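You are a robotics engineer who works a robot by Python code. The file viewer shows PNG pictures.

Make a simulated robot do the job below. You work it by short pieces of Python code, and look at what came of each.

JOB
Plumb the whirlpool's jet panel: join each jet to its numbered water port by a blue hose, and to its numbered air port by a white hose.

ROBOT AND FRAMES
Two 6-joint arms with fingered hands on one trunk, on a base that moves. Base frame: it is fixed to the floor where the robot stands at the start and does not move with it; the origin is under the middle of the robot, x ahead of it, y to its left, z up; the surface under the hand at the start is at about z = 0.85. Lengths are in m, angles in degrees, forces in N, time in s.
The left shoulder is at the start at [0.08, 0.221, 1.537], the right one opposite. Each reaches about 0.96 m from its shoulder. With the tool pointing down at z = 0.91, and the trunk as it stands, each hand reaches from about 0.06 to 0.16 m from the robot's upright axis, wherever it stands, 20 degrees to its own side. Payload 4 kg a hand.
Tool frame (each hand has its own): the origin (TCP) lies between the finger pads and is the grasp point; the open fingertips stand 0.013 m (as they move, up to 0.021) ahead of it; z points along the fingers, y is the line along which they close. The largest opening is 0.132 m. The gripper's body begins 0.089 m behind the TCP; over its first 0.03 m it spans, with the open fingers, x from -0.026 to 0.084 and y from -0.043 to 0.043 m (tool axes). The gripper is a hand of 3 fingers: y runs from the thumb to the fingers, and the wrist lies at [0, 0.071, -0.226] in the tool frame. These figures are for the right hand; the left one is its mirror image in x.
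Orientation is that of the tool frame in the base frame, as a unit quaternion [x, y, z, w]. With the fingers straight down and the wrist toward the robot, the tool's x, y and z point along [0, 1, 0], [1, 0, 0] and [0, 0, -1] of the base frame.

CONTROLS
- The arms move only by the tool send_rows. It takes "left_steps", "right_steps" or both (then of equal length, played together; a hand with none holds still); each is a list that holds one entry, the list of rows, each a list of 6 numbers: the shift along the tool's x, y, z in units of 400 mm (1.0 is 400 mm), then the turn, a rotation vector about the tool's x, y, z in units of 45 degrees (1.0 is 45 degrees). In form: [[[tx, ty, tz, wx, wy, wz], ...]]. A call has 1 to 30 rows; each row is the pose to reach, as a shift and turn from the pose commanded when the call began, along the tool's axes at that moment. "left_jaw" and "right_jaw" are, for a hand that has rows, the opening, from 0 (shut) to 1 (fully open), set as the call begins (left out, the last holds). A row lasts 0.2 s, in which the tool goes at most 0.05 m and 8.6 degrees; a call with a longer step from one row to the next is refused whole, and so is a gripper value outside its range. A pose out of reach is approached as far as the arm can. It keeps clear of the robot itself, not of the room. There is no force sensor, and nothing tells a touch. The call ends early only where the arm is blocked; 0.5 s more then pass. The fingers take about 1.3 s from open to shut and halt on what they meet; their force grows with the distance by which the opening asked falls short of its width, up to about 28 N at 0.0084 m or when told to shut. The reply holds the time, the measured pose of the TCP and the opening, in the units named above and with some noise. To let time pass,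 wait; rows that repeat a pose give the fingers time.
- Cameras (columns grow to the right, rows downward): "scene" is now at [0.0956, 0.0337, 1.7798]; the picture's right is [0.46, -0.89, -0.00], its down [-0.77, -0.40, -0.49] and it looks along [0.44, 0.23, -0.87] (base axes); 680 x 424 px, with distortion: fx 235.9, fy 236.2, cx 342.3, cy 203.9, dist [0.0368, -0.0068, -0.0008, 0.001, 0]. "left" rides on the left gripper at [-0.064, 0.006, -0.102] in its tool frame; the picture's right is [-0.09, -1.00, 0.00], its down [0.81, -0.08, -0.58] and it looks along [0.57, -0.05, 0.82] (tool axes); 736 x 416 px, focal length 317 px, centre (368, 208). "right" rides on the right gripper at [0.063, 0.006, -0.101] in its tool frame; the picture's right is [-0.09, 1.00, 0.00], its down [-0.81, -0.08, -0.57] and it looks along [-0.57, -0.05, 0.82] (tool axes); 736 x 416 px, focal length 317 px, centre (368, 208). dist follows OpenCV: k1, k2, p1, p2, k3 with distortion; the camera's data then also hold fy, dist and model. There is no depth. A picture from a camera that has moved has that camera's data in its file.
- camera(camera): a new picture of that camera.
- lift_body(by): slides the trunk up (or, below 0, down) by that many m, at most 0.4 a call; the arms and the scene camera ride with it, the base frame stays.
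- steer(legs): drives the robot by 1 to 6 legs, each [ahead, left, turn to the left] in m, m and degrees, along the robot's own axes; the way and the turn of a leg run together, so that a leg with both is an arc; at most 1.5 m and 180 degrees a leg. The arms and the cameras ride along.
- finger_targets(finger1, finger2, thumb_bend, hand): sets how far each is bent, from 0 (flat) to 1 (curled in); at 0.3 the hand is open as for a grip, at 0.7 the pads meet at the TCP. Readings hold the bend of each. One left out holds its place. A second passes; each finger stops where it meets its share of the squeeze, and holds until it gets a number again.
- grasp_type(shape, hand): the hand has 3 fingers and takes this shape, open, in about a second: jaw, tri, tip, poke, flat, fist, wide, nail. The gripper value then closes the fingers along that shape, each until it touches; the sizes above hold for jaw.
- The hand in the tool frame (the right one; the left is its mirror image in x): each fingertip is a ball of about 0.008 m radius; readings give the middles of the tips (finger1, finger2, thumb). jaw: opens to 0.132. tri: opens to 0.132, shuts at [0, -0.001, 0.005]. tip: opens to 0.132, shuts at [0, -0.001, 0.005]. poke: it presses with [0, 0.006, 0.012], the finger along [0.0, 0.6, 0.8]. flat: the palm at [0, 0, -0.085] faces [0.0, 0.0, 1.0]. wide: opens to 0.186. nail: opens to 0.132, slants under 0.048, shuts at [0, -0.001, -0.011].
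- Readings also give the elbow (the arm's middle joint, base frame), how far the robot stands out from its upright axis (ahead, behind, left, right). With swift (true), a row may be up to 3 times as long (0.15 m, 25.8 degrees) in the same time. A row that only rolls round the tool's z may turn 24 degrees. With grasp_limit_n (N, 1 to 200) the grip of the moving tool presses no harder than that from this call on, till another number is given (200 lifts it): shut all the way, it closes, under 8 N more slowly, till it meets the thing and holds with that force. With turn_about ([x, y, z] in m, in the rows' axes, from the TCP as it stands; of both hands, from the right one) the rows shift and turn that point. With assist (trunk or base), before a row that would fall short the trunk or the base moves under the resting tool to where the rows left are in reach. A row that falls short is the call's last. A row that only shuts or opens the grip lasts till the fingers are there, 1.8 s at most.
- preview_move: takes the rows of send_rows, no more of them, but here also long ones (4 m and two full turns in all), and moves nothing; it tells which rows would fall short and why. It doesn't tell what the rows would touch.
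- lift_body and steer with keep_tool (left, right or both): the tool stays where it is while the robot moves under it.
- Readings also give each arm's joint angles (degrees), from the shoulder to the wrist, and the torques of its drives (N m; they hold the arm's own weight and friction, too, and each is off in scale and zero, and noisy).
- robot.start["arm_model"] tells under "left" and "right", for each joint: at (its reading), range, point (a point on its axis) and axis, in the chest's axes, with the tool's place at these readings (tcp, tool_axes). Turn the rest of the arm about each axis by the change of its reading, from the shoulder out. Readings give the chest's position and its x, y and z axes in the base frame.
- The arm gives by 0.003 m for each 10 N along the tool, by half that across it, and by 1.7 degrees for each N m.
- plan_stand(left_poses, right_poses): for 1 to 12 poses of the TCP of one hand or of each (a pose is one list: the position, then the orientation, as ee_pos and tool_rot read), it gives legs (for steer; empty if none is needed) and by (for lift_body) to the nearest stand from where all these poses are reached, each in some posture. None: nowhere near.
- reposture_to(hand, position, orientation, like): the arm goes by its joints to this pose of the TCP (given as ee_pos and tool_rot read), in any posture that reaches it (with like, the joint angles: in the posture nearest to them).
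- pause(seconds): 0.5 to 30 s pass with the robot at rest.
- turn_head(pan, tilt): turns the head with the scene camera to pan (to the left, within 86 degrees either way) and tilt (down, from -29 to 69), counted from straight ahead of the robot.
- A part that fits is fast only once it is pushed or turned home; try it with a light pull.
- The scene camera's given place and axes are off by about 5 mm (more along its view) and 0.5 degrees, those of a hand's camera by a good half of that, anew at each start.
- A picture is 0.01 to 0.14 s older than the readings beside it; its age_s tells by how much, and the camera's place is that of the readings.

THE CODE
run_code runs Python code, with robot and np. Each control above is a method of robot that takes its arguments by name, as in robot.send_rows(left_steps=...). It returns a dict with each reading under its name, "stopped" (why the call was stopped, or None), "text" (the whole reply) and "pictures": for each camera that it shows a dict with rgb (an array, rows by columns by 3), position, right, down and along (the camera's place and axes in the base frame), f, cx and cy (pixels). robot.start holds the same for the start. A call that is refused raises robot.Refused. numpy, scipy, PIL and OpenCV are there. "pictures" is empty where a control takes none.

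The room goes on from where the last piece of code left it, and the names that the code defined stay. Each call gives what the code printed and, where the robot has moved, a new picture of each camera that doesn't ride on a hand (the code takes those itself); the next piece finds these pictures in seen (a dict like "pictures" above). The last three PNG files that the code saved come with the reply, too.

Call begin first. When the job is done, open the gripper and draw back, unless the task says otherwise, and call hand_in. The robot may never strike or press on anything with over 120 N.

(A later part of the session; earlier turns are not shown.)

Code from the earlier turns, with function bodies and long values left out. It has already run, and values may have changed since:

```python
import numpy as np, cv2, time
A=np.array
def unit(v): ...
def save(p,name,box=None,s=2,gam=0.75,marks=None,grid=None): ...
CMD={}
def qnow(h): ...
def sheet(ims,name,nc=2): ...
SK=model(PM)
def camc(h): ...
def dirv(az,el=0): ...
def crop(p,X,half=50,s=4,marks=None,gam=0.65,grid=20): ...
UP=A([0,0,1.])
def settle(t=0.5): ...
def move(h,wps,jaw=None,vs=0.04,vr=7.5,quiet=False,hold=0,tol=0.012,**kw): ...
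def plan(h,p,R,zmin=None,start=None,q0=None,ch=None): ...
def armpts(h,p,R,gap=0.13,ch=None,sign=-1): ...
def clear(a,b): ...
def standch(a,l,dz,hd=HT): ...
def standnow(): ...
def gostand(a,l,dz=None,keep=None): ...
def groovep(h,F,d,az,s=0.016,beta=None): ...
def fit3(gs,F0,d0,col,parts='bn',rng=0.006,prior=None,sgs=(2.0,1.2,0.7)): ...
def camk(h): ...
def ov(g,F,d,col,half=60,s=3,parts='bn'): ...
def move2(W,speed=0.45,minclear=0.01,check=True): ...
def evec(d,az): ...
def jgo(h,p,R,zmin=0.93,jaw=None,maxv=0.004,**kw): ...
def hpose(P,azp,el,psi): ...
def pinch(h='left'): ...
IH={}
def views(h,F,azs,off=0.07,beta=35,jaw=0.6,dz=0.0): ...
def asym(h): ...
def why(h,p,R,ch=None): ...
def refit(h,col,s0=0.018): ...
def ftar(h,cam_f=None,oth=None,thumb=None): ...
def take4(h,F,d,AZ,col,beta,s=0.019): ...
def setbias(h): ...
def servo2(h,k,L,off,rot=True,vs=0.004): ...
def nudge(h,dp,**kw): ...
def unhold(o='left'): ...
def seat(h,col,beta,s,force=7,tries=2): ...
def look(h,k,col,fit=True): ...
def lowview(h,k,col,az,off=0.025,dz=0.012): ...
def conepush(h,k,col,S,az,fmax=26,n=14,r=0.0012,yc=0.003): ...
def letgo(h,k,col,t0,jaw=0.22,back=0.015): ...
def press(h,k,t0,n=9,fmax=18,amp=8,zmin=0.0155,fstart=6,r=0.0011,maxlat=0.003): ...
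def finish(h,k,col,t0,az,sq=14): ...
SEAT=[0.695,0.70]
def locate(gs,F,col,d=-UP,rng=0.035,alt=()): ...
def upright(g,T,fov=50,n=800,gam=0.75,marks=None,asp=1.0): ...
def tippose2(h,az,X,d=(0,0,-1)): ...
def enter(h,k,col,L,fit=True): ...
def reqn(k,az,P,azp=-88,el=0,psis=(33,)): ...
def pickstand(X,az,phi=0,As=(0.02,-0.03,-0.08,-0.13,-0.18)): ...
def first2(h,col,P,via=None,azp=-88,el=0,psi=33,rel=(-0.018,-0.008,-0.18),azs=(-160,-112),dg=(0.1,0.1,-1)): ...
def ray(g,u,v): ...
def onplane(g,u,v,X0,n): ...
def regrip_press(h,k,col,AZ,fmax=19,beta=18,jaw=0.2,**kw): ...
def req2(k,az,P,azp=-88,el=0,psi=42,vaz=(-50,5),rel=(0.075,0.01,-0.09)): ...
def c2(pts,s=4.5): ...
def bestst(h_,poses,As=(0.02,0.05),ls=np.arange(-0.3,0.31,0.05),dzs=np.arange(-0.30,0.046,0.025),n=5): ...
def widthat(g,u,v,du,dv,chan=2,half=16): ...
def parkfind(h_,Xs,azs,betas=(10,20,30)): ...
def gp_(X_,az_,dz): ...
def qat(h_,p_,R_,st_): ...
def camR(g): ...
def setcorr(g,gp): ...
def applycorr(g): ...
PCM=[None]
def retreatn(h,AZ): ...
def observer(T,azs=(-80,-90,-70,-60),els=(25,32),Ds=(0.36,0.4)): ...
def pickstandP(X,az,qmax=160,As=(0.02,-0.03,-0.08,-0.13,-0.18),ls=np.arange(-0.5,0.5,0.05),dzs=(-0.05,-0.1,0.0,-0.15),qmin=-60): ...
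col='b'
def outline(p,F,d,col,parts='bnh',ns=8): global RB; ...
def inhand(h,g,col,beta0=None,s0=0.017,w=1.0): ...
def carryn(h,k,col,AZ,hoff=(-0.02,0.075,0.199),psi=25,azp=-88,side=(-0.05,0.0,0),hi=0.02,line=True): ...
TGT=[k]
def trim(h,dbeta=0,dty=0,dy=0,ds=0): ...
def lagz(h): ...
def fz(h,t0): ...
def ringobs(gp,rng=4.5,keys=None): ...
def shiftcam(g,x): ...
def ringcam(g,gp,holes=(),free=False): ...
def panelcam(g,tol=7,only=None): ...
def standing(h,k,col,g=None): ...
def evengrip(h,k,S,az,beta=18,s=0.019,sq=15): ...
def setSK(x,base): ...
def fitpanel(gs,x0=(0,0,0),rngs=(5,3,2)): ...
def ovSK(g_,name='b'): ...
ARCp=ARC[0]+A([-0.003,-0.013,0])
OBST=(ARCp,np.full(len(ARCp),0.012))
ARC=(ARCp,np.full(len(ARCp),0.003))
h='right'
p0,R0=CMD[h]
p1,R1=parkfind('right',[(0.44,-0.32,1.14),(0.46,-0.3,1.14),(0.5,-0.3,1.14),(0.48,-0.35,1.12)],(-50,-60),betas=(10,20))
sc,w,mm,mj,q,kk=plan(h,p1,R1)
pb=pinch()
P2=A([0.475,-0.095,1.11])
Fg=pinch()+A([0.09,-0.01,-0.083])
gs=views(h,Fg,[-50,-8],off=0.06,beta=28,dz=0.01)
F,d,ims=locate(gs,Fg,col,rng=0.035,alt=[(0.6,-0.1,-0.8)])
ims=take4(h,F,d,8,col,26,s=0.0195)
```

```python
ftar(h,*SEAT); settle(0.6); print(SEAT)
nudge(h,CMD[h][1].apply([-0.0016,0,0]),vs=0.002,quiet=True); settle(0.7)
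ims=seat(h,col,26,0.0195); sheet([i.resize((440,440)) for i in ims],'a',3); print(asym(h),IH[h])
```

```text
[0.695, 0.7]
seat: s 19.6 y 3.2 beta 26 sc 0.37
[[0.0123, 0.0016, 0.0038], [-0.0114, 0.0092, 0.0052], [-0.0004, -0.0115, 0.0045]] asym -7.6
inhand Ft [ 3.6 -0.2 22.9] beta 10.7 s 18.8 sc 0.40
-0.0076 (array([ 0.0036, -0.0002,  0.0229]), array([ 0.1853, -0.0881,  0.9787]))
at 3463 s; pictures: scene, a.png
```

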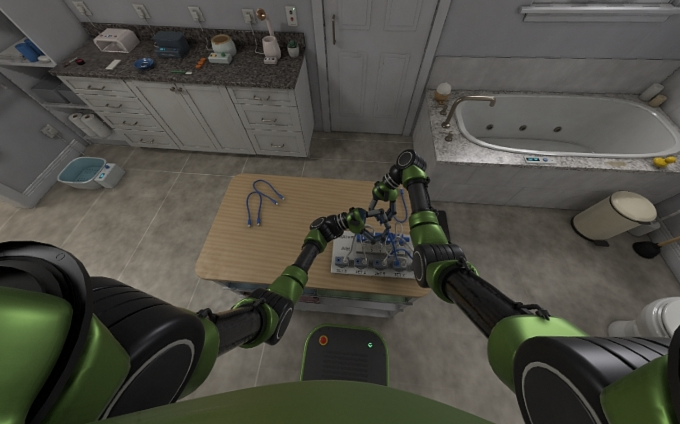

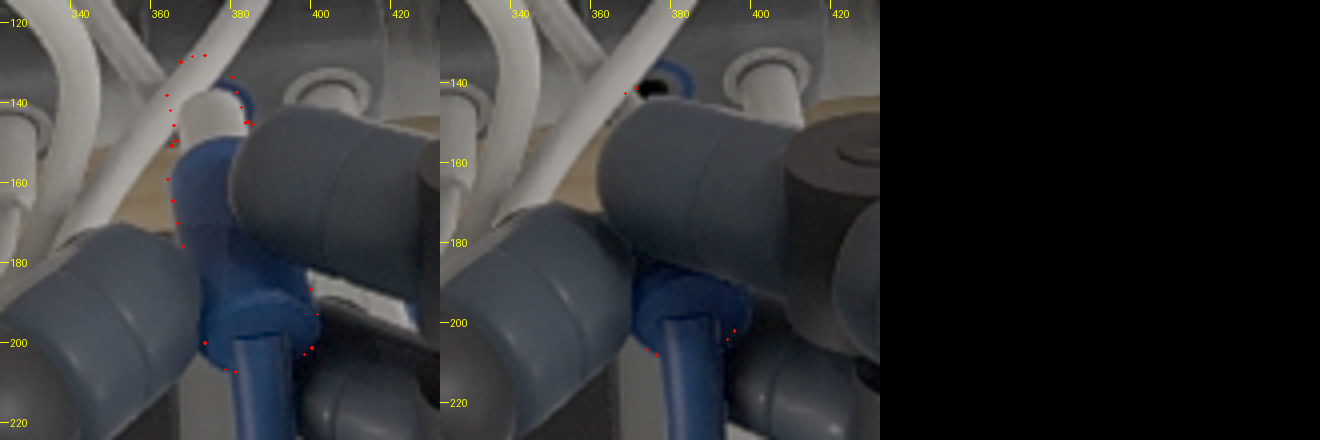

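```python
move(h,CMD[h],jaw=0.35,hold=4,quiet=True,grasp_limit_n=200)
nudge(h,dirv(8)*0.05+UP*0.012,vs=0.01,quiet=True); settle(1.5); Fg=F.copy()
gs=views(h,Fg,[-45,3],off=0.05,beta=28,dz=0.01)
F,d,ims=locate(gs,Fg,col,rng=0.02,alt=[(0.5,0,-0.8)]); print(F-pinch())
sheet(ims,'a',3)
```

```text
view az -45 beta 28 margin 22
view az 3 beta 28 margin 11
locate [ 0.549  -0.0698  1.009 ] [-0.0154  0.0137 -0.9998] [np.float64(0.55), np.float64(0.53)]
[ 0.074   0.0252 -0.101 ]
at 3475 s; pictures: scene, a.png
```

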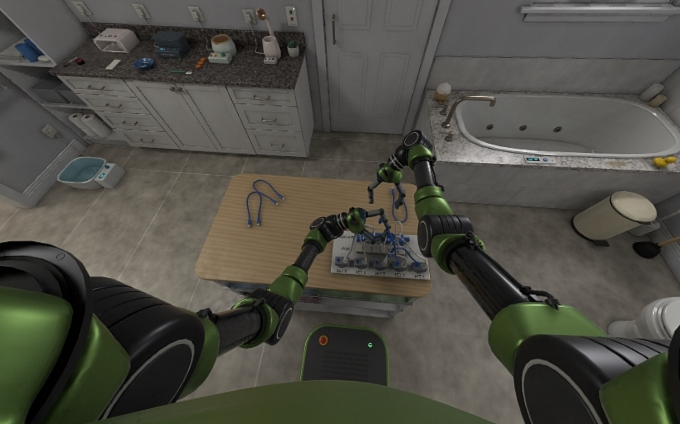

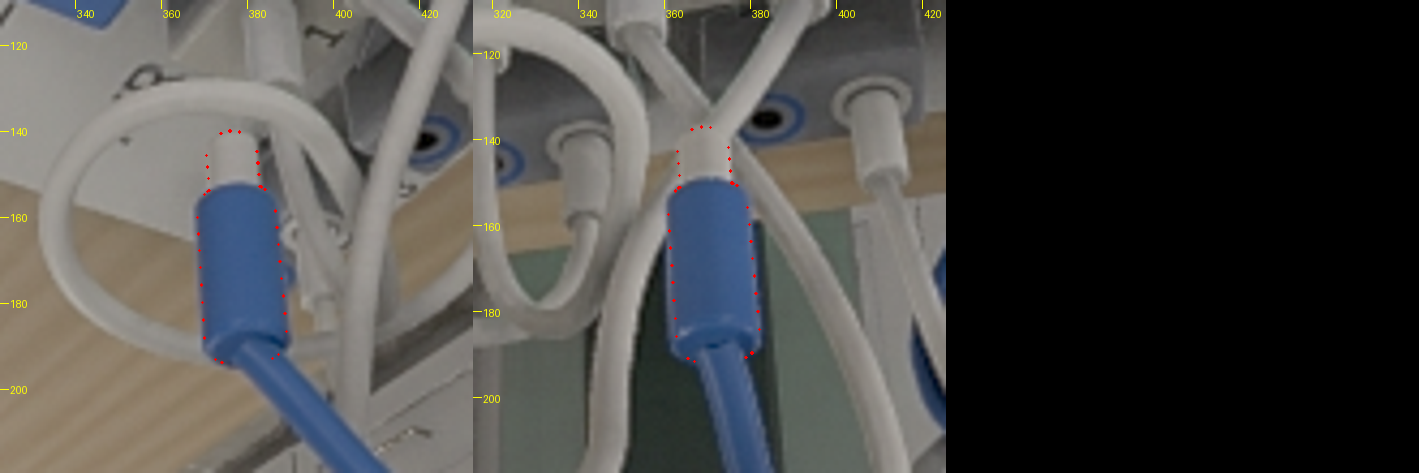

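```python
def take4(h,F,d,AZ,col,beta,s=0.019,dr=0.0):
    move(h,CMD[h],jaw=0.3,hold=1,quiet=True,grasp_limit_n=200)
    p,R=groovep(h,F,d,AZ,s=s,beta=beta); e=evec(d,AZ); move2({h:(p+e*0.04+UP*0.008,R)},speed=0.7)
    move(h,(p+e*0.012,R),jaw=0.27,vs=0.008,quiet=True); settle(0.7); g=camk(h)
    Fi,di,sc=fit3([g],F,d,col,rng=0.003,sgs=(1.2,.7)); r=unit(Fi-g['position']); df=(Fi-F)@r
    F2=Fi-r*df+r*(dr+np.clip((df+0.002)*0.15,-0.0007,0.0007)); print('take: shift',((F2-F)*1000).round(1),'depth diff %.1f'%(df*1000),'sc %.2f'%sc)
    p,R=groovep(h,F2,d,AZ,s=s,beta=beta); move(h,(p,R),vs=0.005,quiet=True)
    return [ov(g,Fi,di,col,55,4.0)]+seat(h,col,beta,s)
pr=groovep(h,F,d,10,beta=26); print(why(h,*pr),clear(armpts('left',*CMD['left'],0.0),armpts(h,*pr,0.04)))
ims=take4(h,F,d,10,col,26,s=0.0195); sheet([i.resize((440,440)) for i in ims],'a',3); print(asym(h),IH[h])
```

```text
86  0.0048345599428569214
take: shift [-0.8  1.6  1.2] depth diff -3.6 sc 0.57
seat: s 19.1 y -0.9 beta 28 sc 0.48
[[0.0123, 0.009, 0.006], [-0.0119, 0.0068, 0.0061], [-0.0001, -0.0126, 0.0046]] asym 2.2
inhand Ft [ 6.4  1.5 22.7] beta 19.2 s 19.4 sc 0.46
0.0021999999999999997 (array([0.0064, 0.0015, 0.0227]), array([0.3282, 0.0257, 0.9443]))
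at 3487 s; pictures: scene, a.png
```

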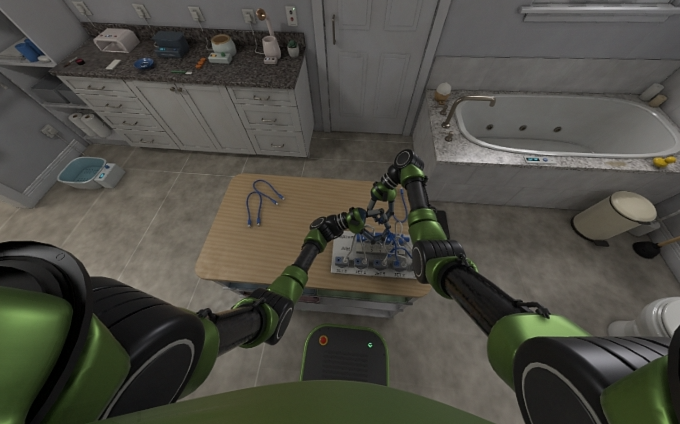

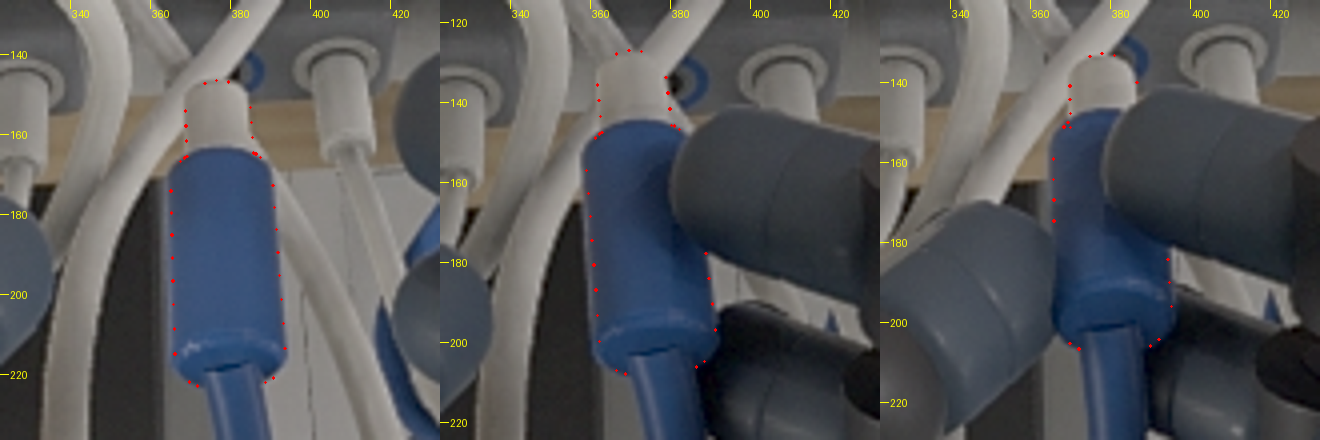

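```python
im=unhold(); i2=refit(h,col); print('asym',asym(h))
T=A([0.53,-0.05,0.96]); gl=observer(T,Ds=(0.42,0.46))
sheet([im.resize((600,600)),i2.resize((600,600)),upright(gl,T,45,600)],'a',3)
k='W2'; TGT[0]=k; AZ=-5; print(SK[k])
WP=[(3,(0.58,-0.07,1.0),(0,0,-1)),(-3,(0.59,-0.06,0.95),(0,0,-1)),(-5,(0.575,-0.055,0.92),(0,0,-1)),(AZ,SK[k]+UP*0.014,(0,0,-1))]
print([why(h,*tippose2(h,*w_)) for w_ in WP]); save(camc(h),'r')
```

```text
inhand Ft [ 6.1  1.6 22.5] beta 17.8 s 19.1 sc 0.41
asym 0.0026000000000000007
[(-80, 25, 0.42, -135, 15, np.float64(0.199)), (-80, 25, 0.46, -135, 17, np.float64(0.238))]
[ 0.543  -0.0514  0.8966]
['  156 ', '  23r ', '  21r ', '  306 ']
at 3501 s; pictures: scene, a.png, r.png
```

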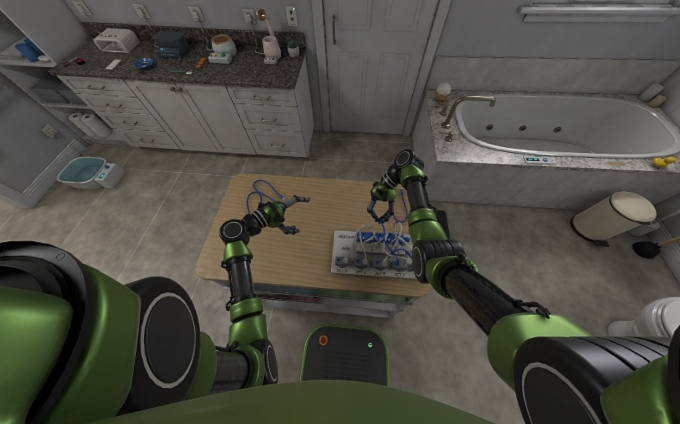

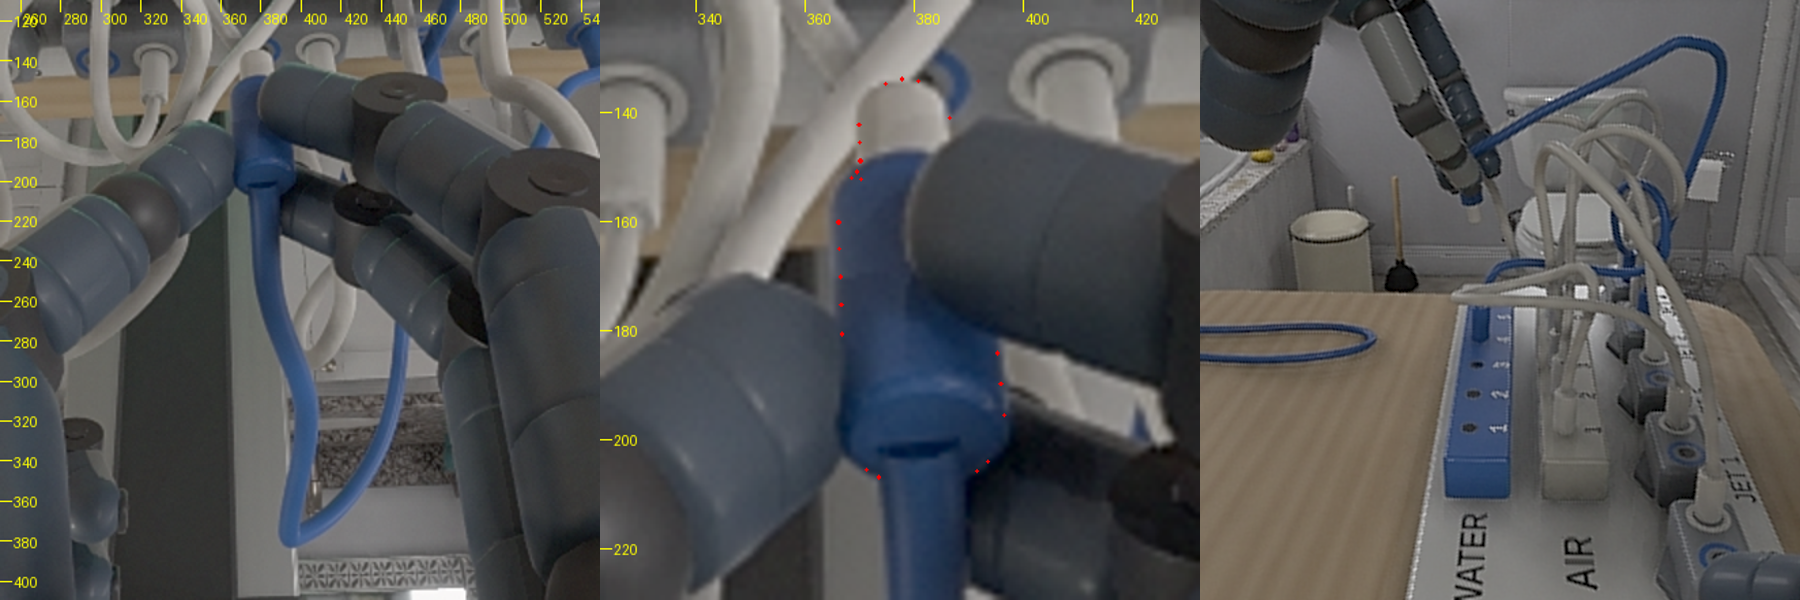

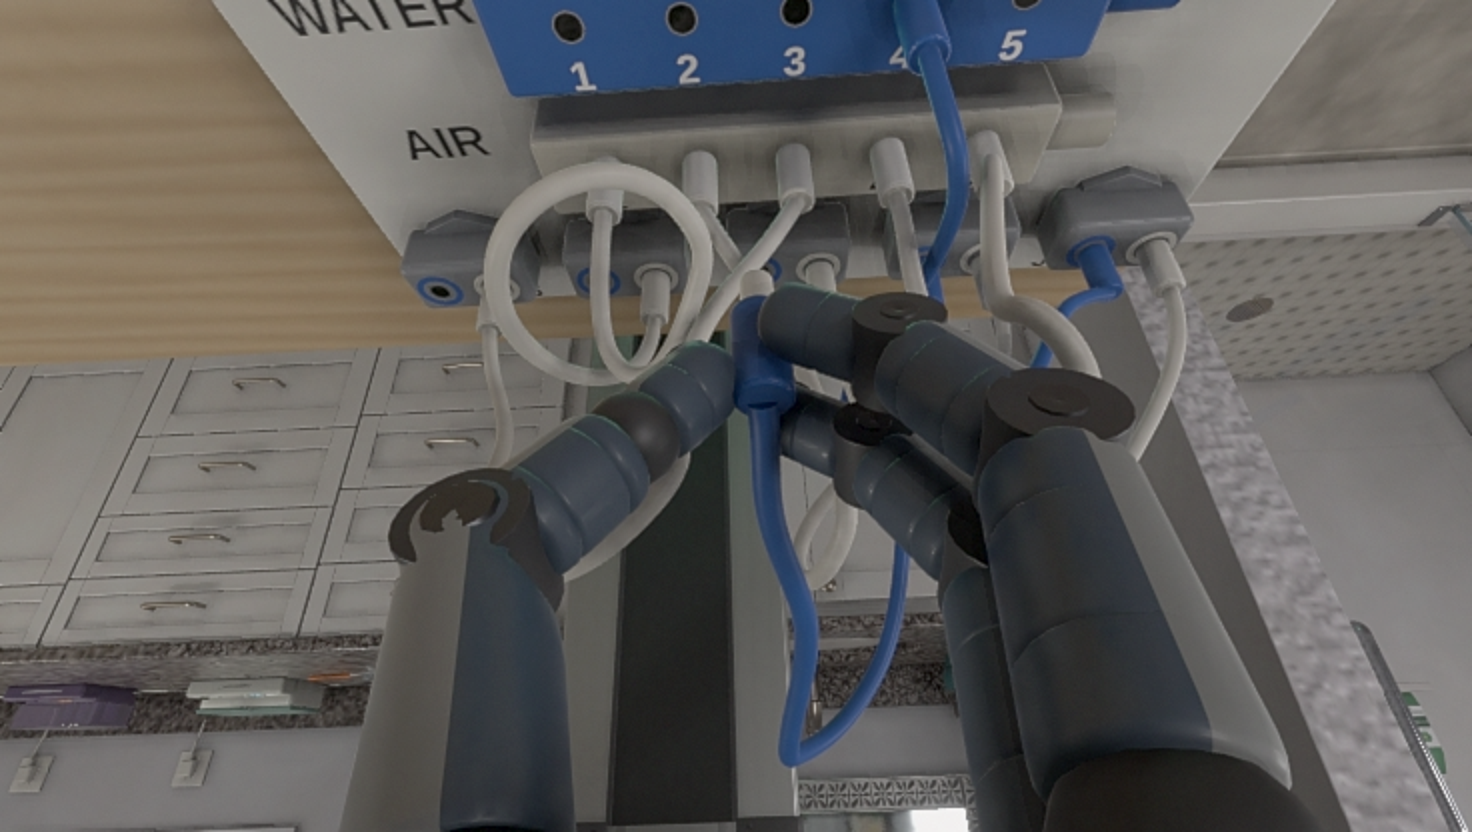

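```python
U=[]
move2({h:[tippose2(h,*w_) for w_ in WP[:3]]},speed=0.25); settle(0.5); U.append(upright(camc('left'),T,45,600))
U.append(refit(h,col).resize((600,600))); print(asym(h))
move2({h:[tippose2(h,AZ,SK[k]+UP*0.013)]},speed=0.15); settle(0.5); U.append(upright(camc('left'),T,45,600))
setbias(h); L=look(h,k,col); U.append(L['im'].resize((600,600))); sheet(U,'a',2); save(camc(h),'r'); print(asym(h),PCM[0]['dp']*1000)
```

```text
inhand Ft [ 6.3  1.2 22.5] beta 18.1 s 19.2 sc 0.49
0.0026000000000000007
W2 n=4 tip [-0.2 -3.2 16.4] tilt [-0.6  0.8] beta 17.6 Ft [ 6.1  1.1 22.6] sc 0.48
0.0044 [-3.1255 -2.4234  0.2463]
at 3508 s; pictures: scene, a.png, r.png
```

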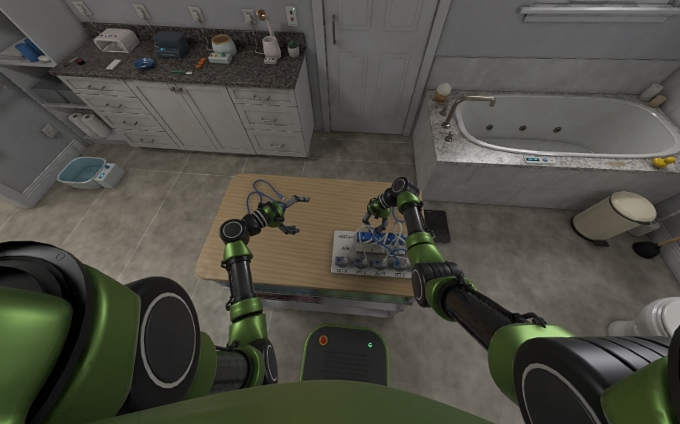

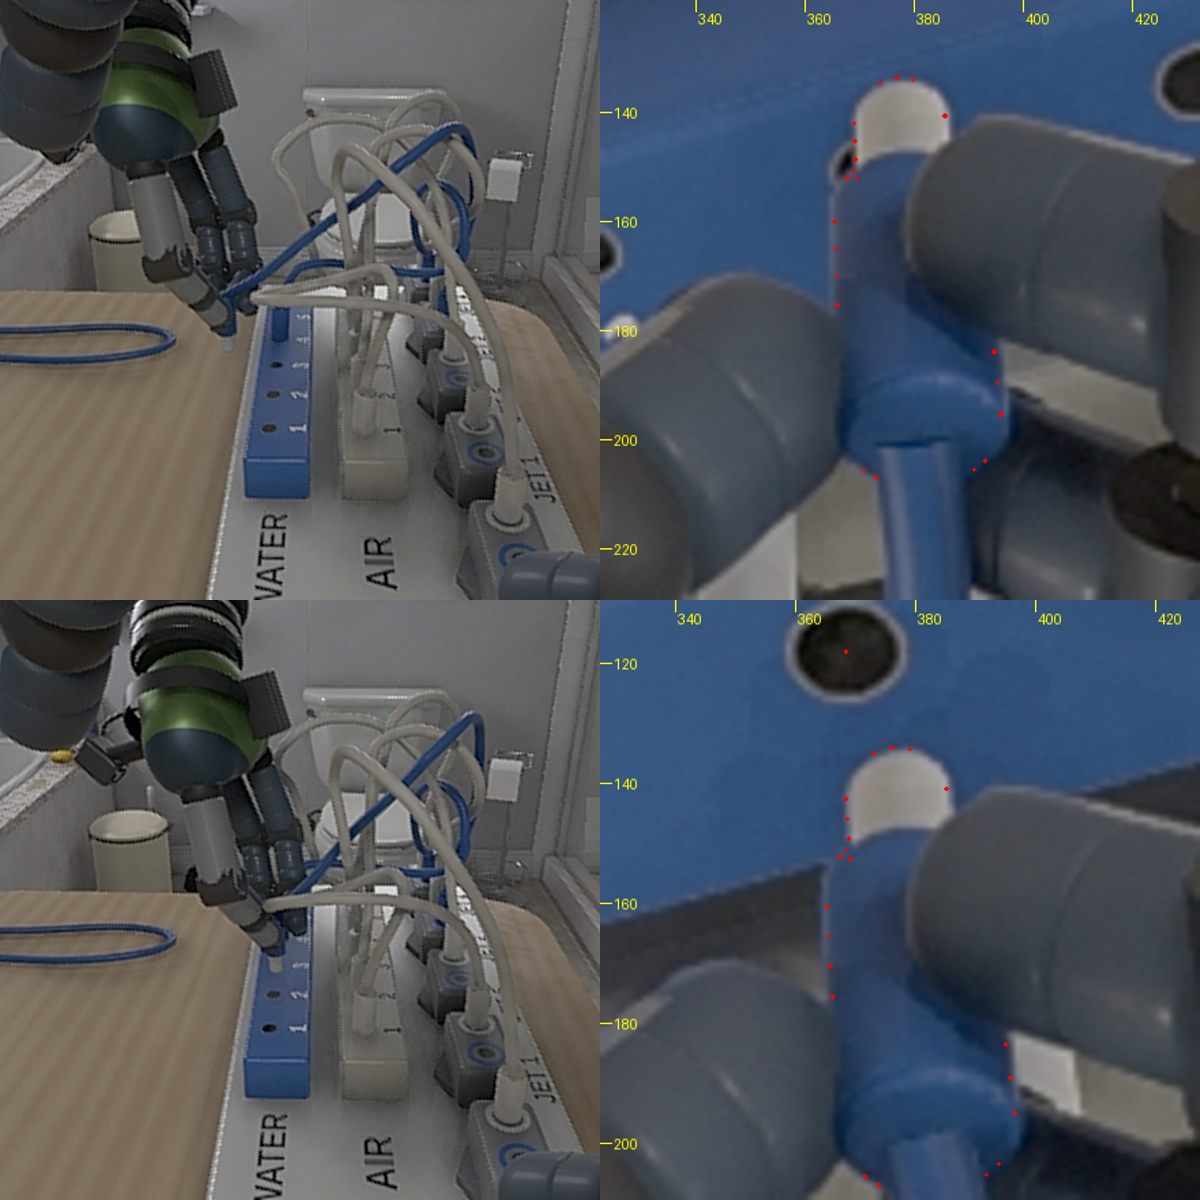

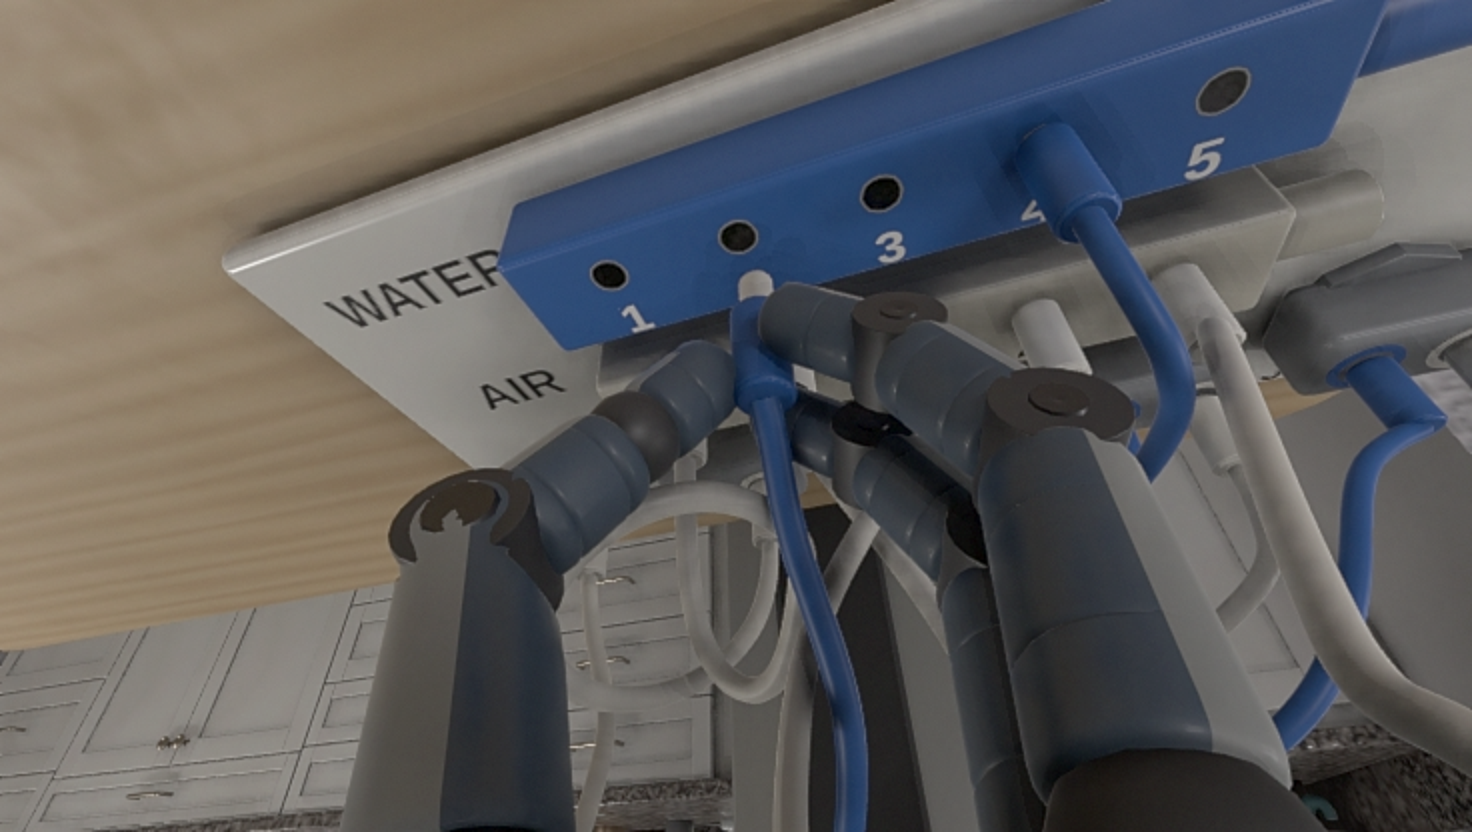

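```python
servo2(h,k,L,UP*0.007); L=look(h,k,col,fit=False)
servo2(h,k,L,UP*0.003,rot=False,vs=0.002); L=look(h,k,col,fit=False); gl=camc('left')
sheet([L['im'].resize((600,600)),upright(gl,SK[k]+UP*0.008,9,600)],'a',2); print(asym(h))
```

```text
W2 n=4 tip [-0.9  1.   7.2] tilt [-0.1 -0.1] beta 17.6 Ft [ 6.1  1.1 22.6] sc 0.00
W2 n=3* tip [-0.4 -0.8  3.5] tilt [-0.1 -0.2] beta 17.6 Ft [ 6.1  1.1 22.6] sc 0.00
0.0044
at 3511 s; pictures: scene, a.png
```

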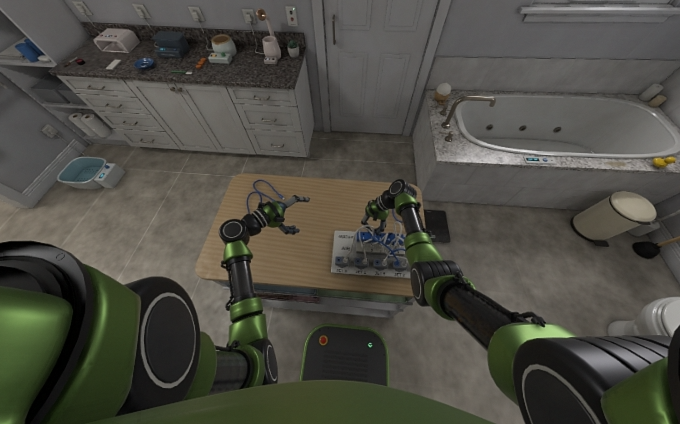

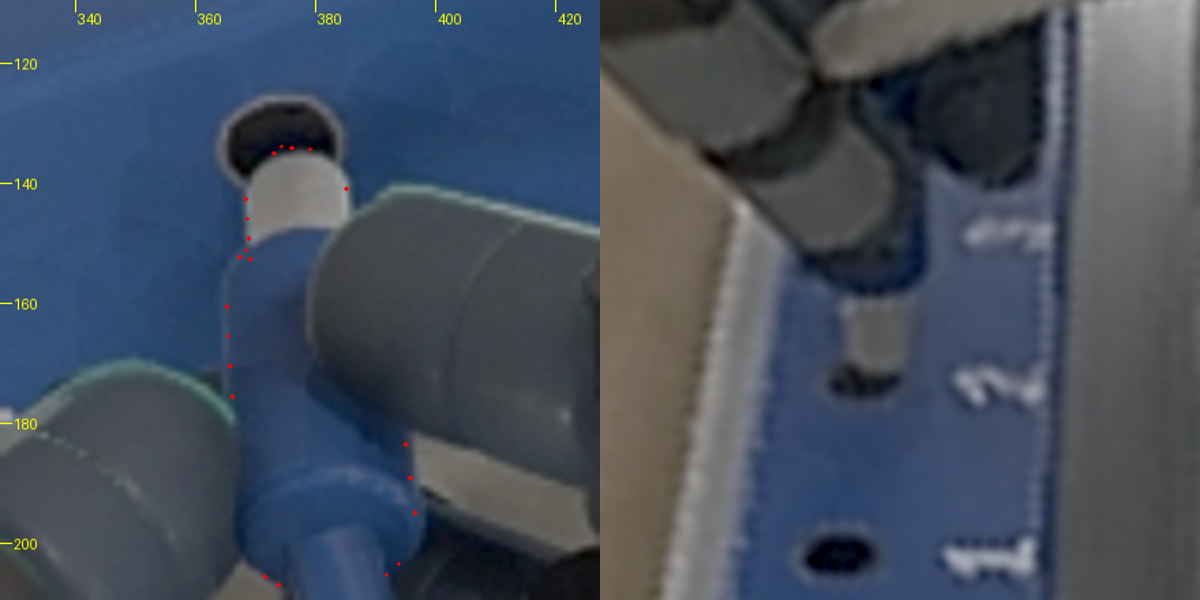

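```python
trim(h,dbeta=-1.5,dy=0.15); L=look(h,k,col,fit=False)
t0,i2=enter(h,k,col,L,fit=False); sheet([i.resize((400,400)) for i in i2]+[upright(camc('left'),SK[k]+UP*0.008,9,400)],'a',3); print(asym(h))
```

```text
W2 n=3* tip [-1.2 -0.8  3.5] tilt [-1.6 -0. ] beta 16.1 Ft [ 5.7  1.3 22.8] sc 0.00
W2 n=3* tip [2.4 0.3 2.6] tilt [-1.5  0. ] beta 16.1 Ft [ 5.7  1.3 22.8] sc 0.00
W2 n=3* tip [ 1.  -0.6  1. ] tilt [-1.6 -0. ] beta 16.1 Ft [ 5.7  1.3 22.8] sc 0.00
forces [1.  2.2 3.4 4.5]
0.004200000000000001
at 3518 s; pictures: scene, a.png
```

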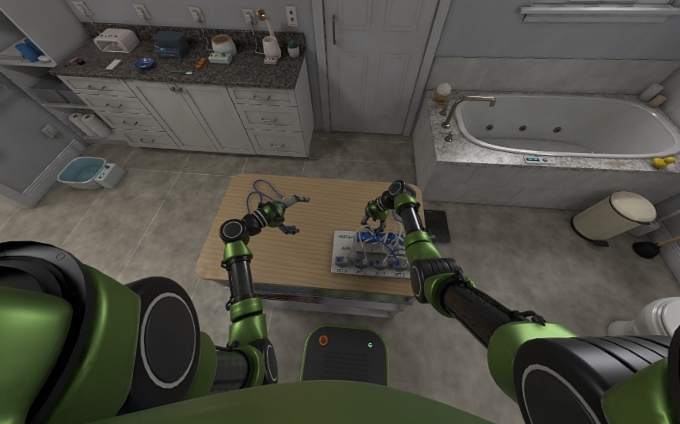

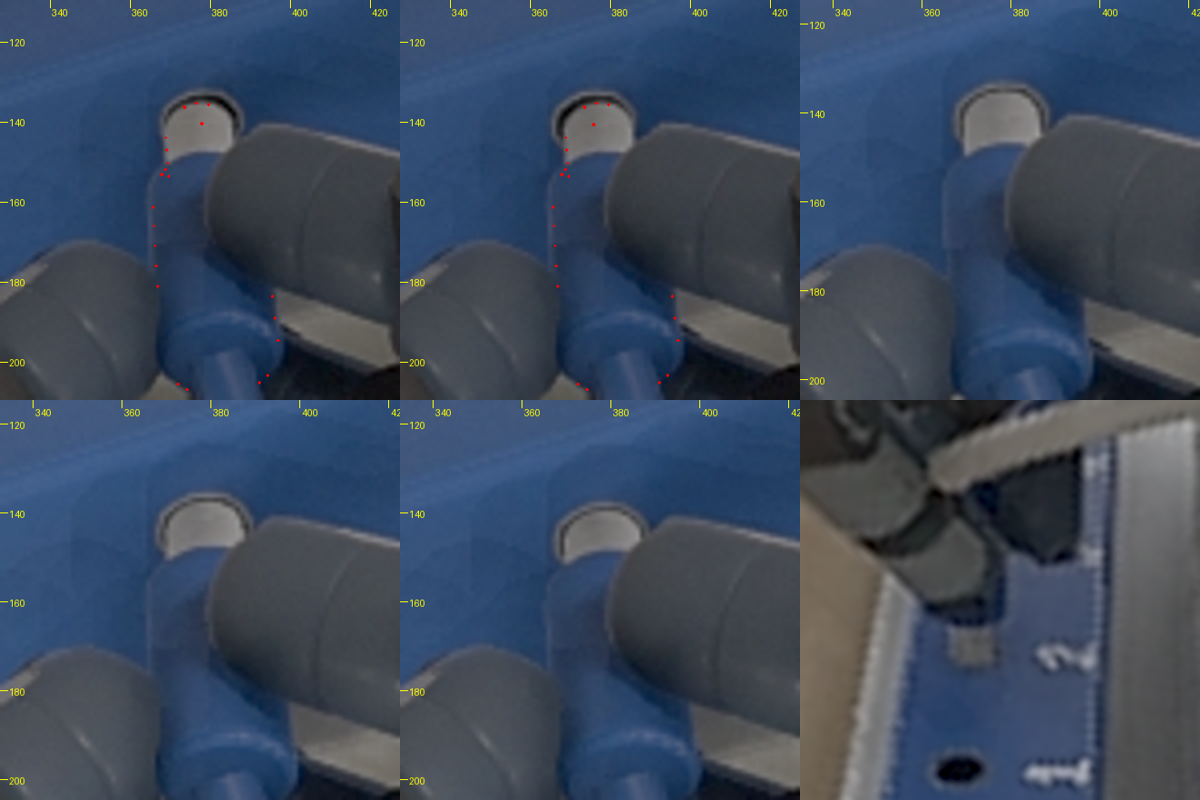

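```python
ims=press(h,k,t0,n=2,fmax=8,fstart=2,amp=5); print(asym(h))
move(h,CMD[h],jaw=0,hold=3,grasp_limit_n=14,quiet=True); settle(); print(asym(h))
ims+=press(h,k,t0,n=6,fmax=19,amp=5,zmin=0.0165); S,i2=letgo(h,k,col,t0,jaw=0.18); sheet([i.resize((330,330)) for i in ims[-5:]+i2+[crop(S['gp'],SK[k]+UP*0.008,30,7.3)]],'a',4); save(S['gp'],'r')
```

```text
6(1,-1)z26 8(0,0)z25 [[0.0122, 0.0107, 0.0047], [-0.0115, 0.0031, 0.005], [-0.0001, -0.0098, 0.0032]]
0.007599999999999999
0.0092
9(-0,1)z23 14(2,0)z22 16(-1,-1)z21 21(-0,0)z20 [[0.0122, 0.0107, 0.0047], [-0.0126, 0.0001, 0.003], [0.0005, -0.0088, 0.002]]
standing W2 n=4 r=0 gap 4.1 mm tilt [0.1 2.4] off [ 0.  -0.1] sc 0.42
at 3542 s; pictures: scene, a.png, r.png
```

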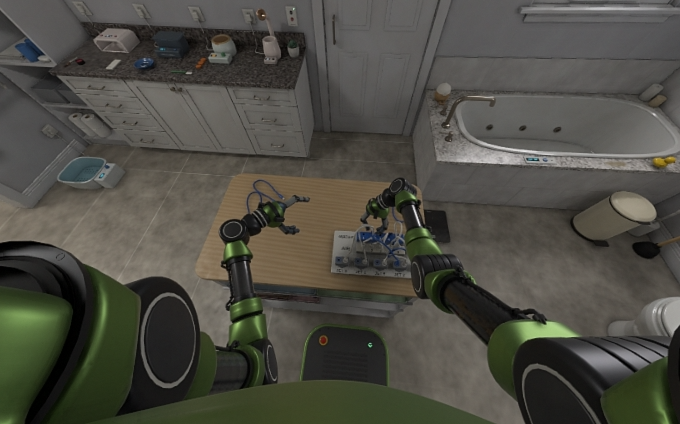

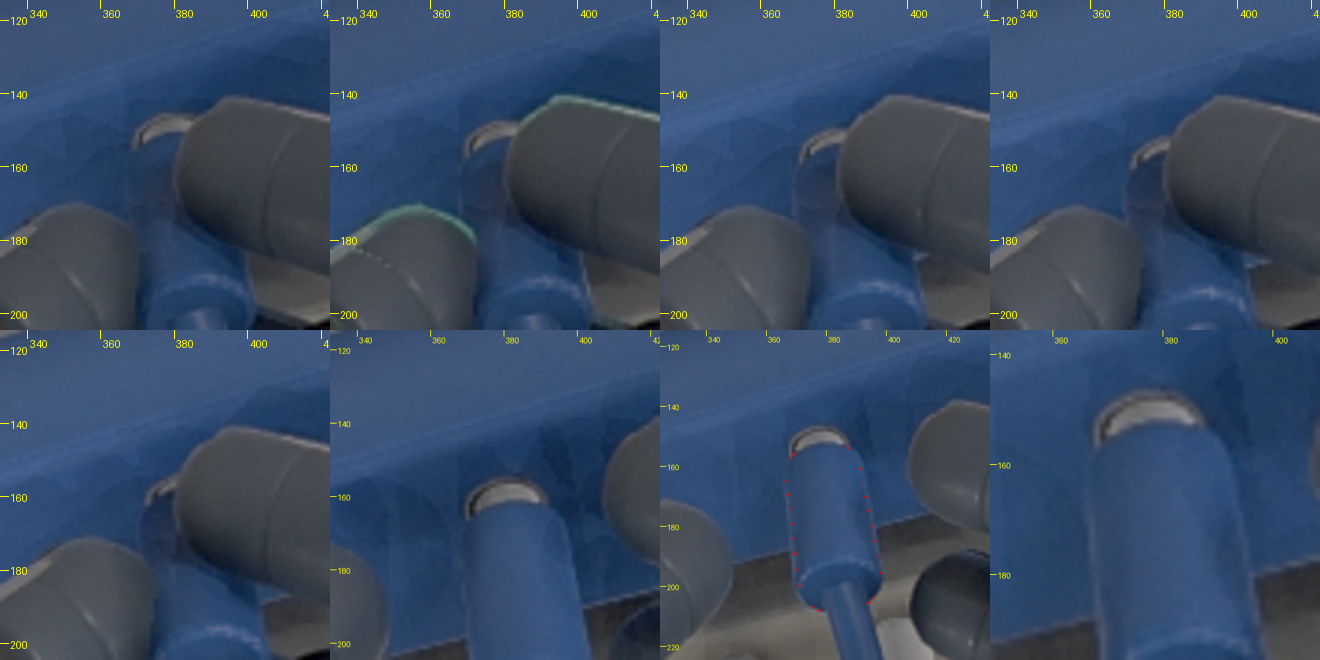

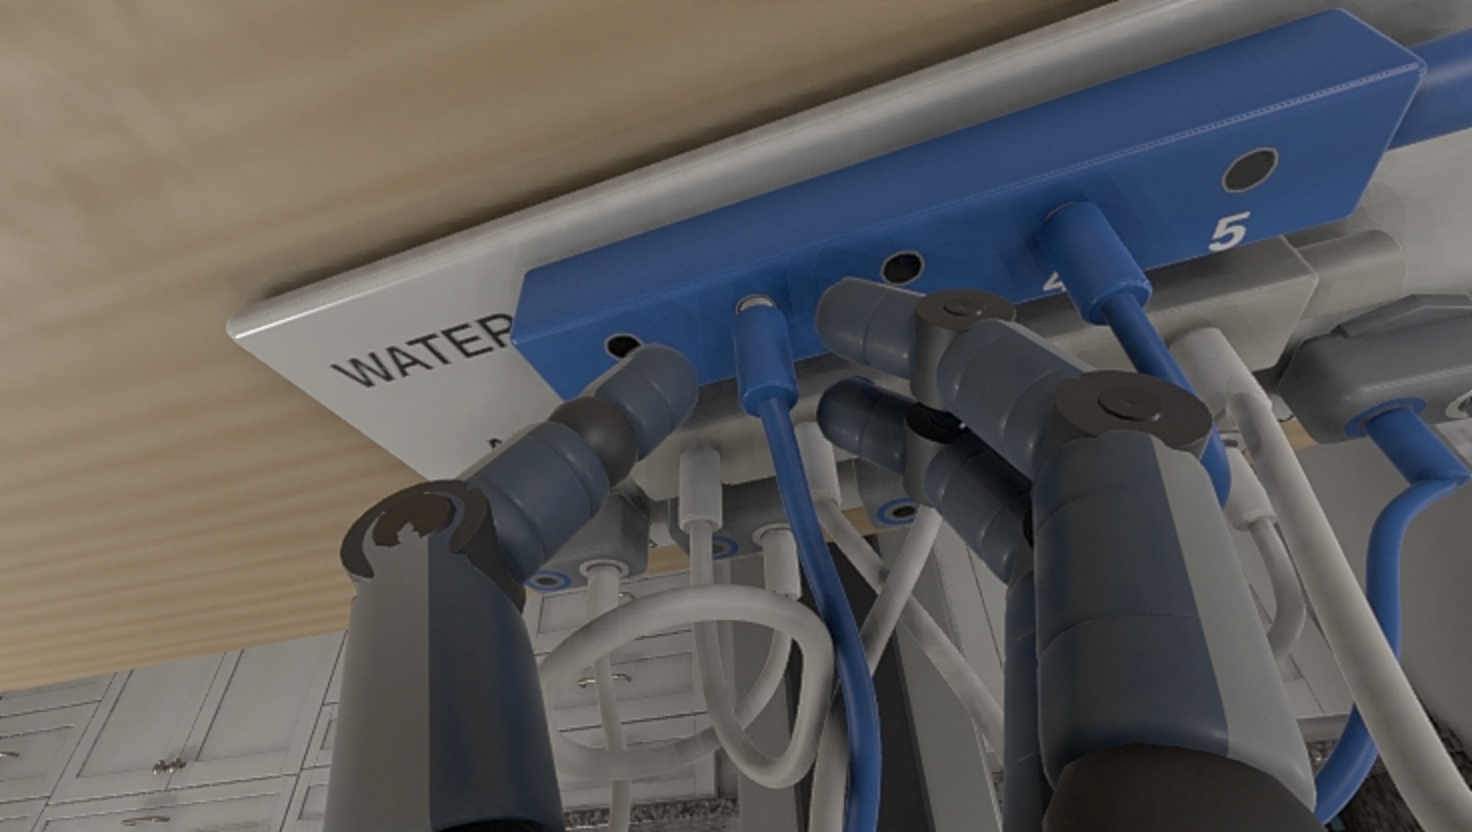

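```python
t0=evengrip(h,k,S,AZ,beta=18,sq=18); ims=press(h,k,t0,fmax=22,amp=8,n=8)[-4:]
S,i2=letgo(h,k,col,t0,jaw=0.2); ims+=i2+[crop(S['gp'],SK[k]+UP*0.008,30,7.3)]
sheet([i.resize((330,330)) for i in ims],'a',4)
```

```text
grip [[0.0113, 0.011, 0.0049], [-0.012, 0.0109, 0.0051], [-0.0004, -0.0097, 0.0038]] asym 0.1
5(1,1)z25 7(-1,-1)z25 11(0,0)z23 14(-1,-0)z24 22(1,-1)z23 23(-2,-0)z22 [[0.0129, 0.0093, 0.0036], [-0.0115, 0.0086, 0.0032], [-0.0001, -0.0061, 0.0012]]
standing W2 n=4 r=0 gap 4.2 mm tilt [-1.6  1.6] off [0.1 0.3] sc 0.41
at 3568 s; pictures: scene, a.png
```

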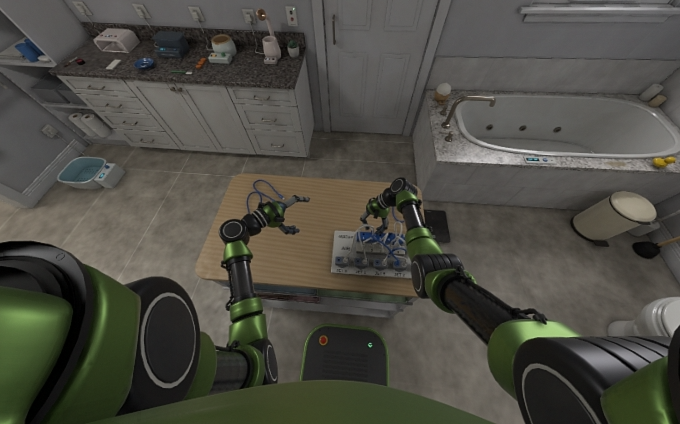

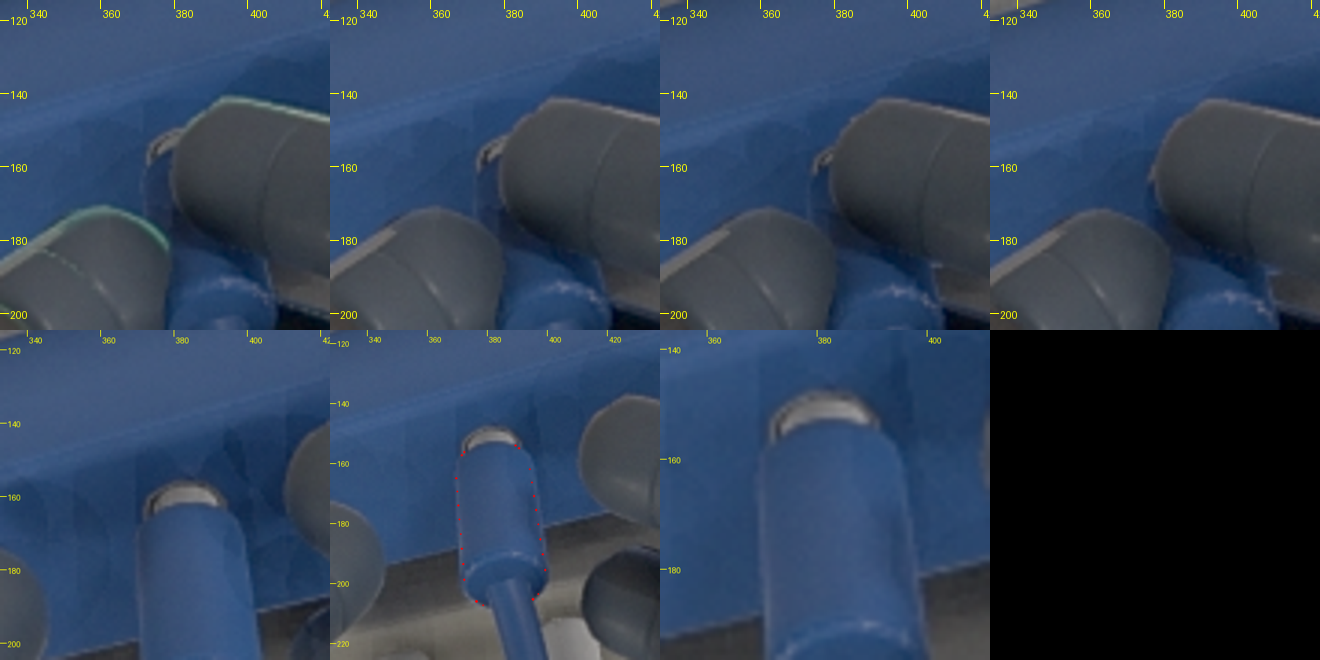

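```python
S,ims=conepush(h,k,col,S,AZ,fmax=27,n=12); sheet([i.resize((330,330)) for i in ims]+[upright(camc('left'),SK[k]+UP*0.015,12,330)],'a',4)
```

```text
2 [[0.012, 0.0089, 0.0056], [-0.0116, 0.0124, 0.007], [0.0002, -0.0096, 0.0041]]
2(-0,1)z42 4(0,0)z40 4(2,-2)z38 5(1,-2)z33 9(3,-3)z33 11(2,-4)z34 7(3,-3)z30 9(1,-2)z27 9(1,-2)z25 [[0.0122, 0.007, 0.0055], [-0.0118, 0.009, 0.0049], [0.0002, -0.0088, 0.0048]]
standing W2 n=1 r=0 gap 0.1 mm tilt [1.5 1.7] off [ 0.2 -0.2] sc 0.31
at 3591 s; pictures: scene, a.png
```

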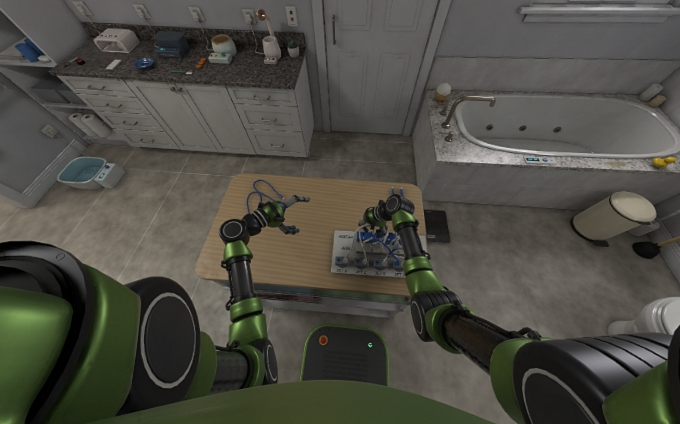

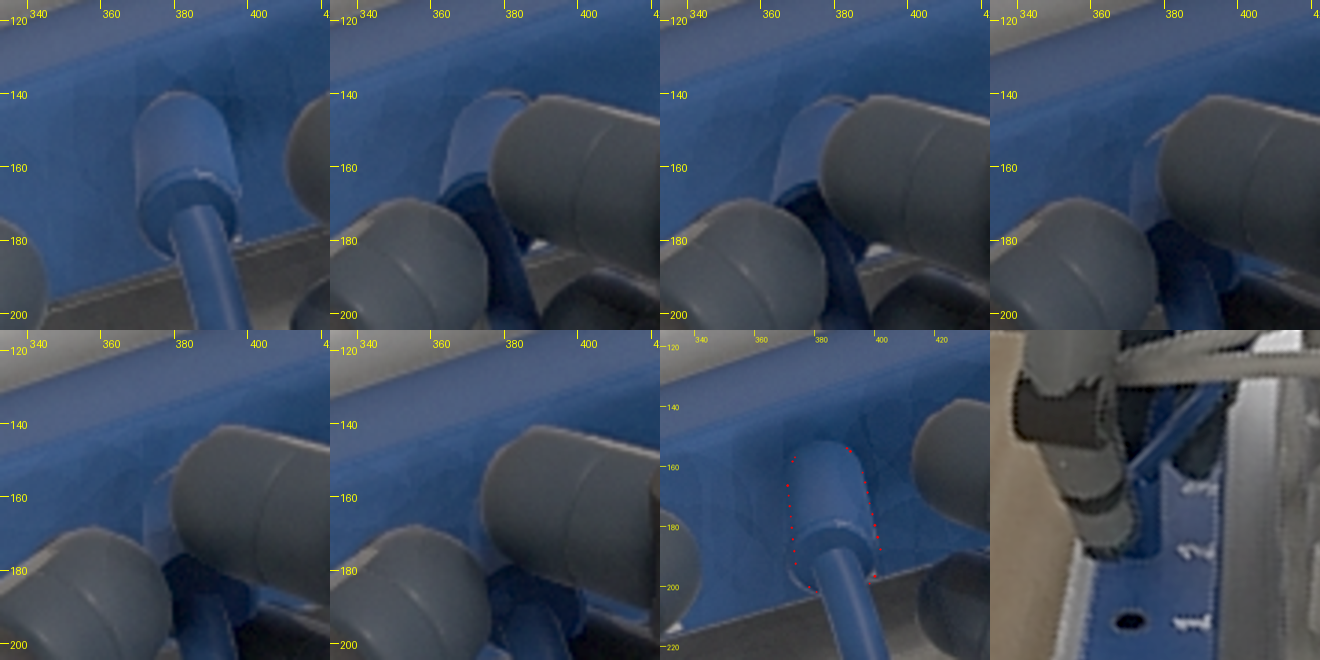

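```python
p0,R0=CMD[h]; move2({h:[(p0+dirv(AZ)*0.025+UP*0.005,R0)]},speed=0.15)
S=lowview(h,k,col,AZ-10,off=0.04,dz=0.012); gl=camc('left')
sheet([S['im'].resize((480,480)),S['im2'].resize((480,480)),upright(gl,SK[k]+UP*0.015,12,480)],'a',3); save(S['gp'],'r')
```

```text
beta 26
standing W2 n=2 r=0 gap -0.1 mm tilt [-0.3  1.8] off [-0.  -0.1] sc 0.39
at 3596 s; pictures: scene, a.png, r.png
```

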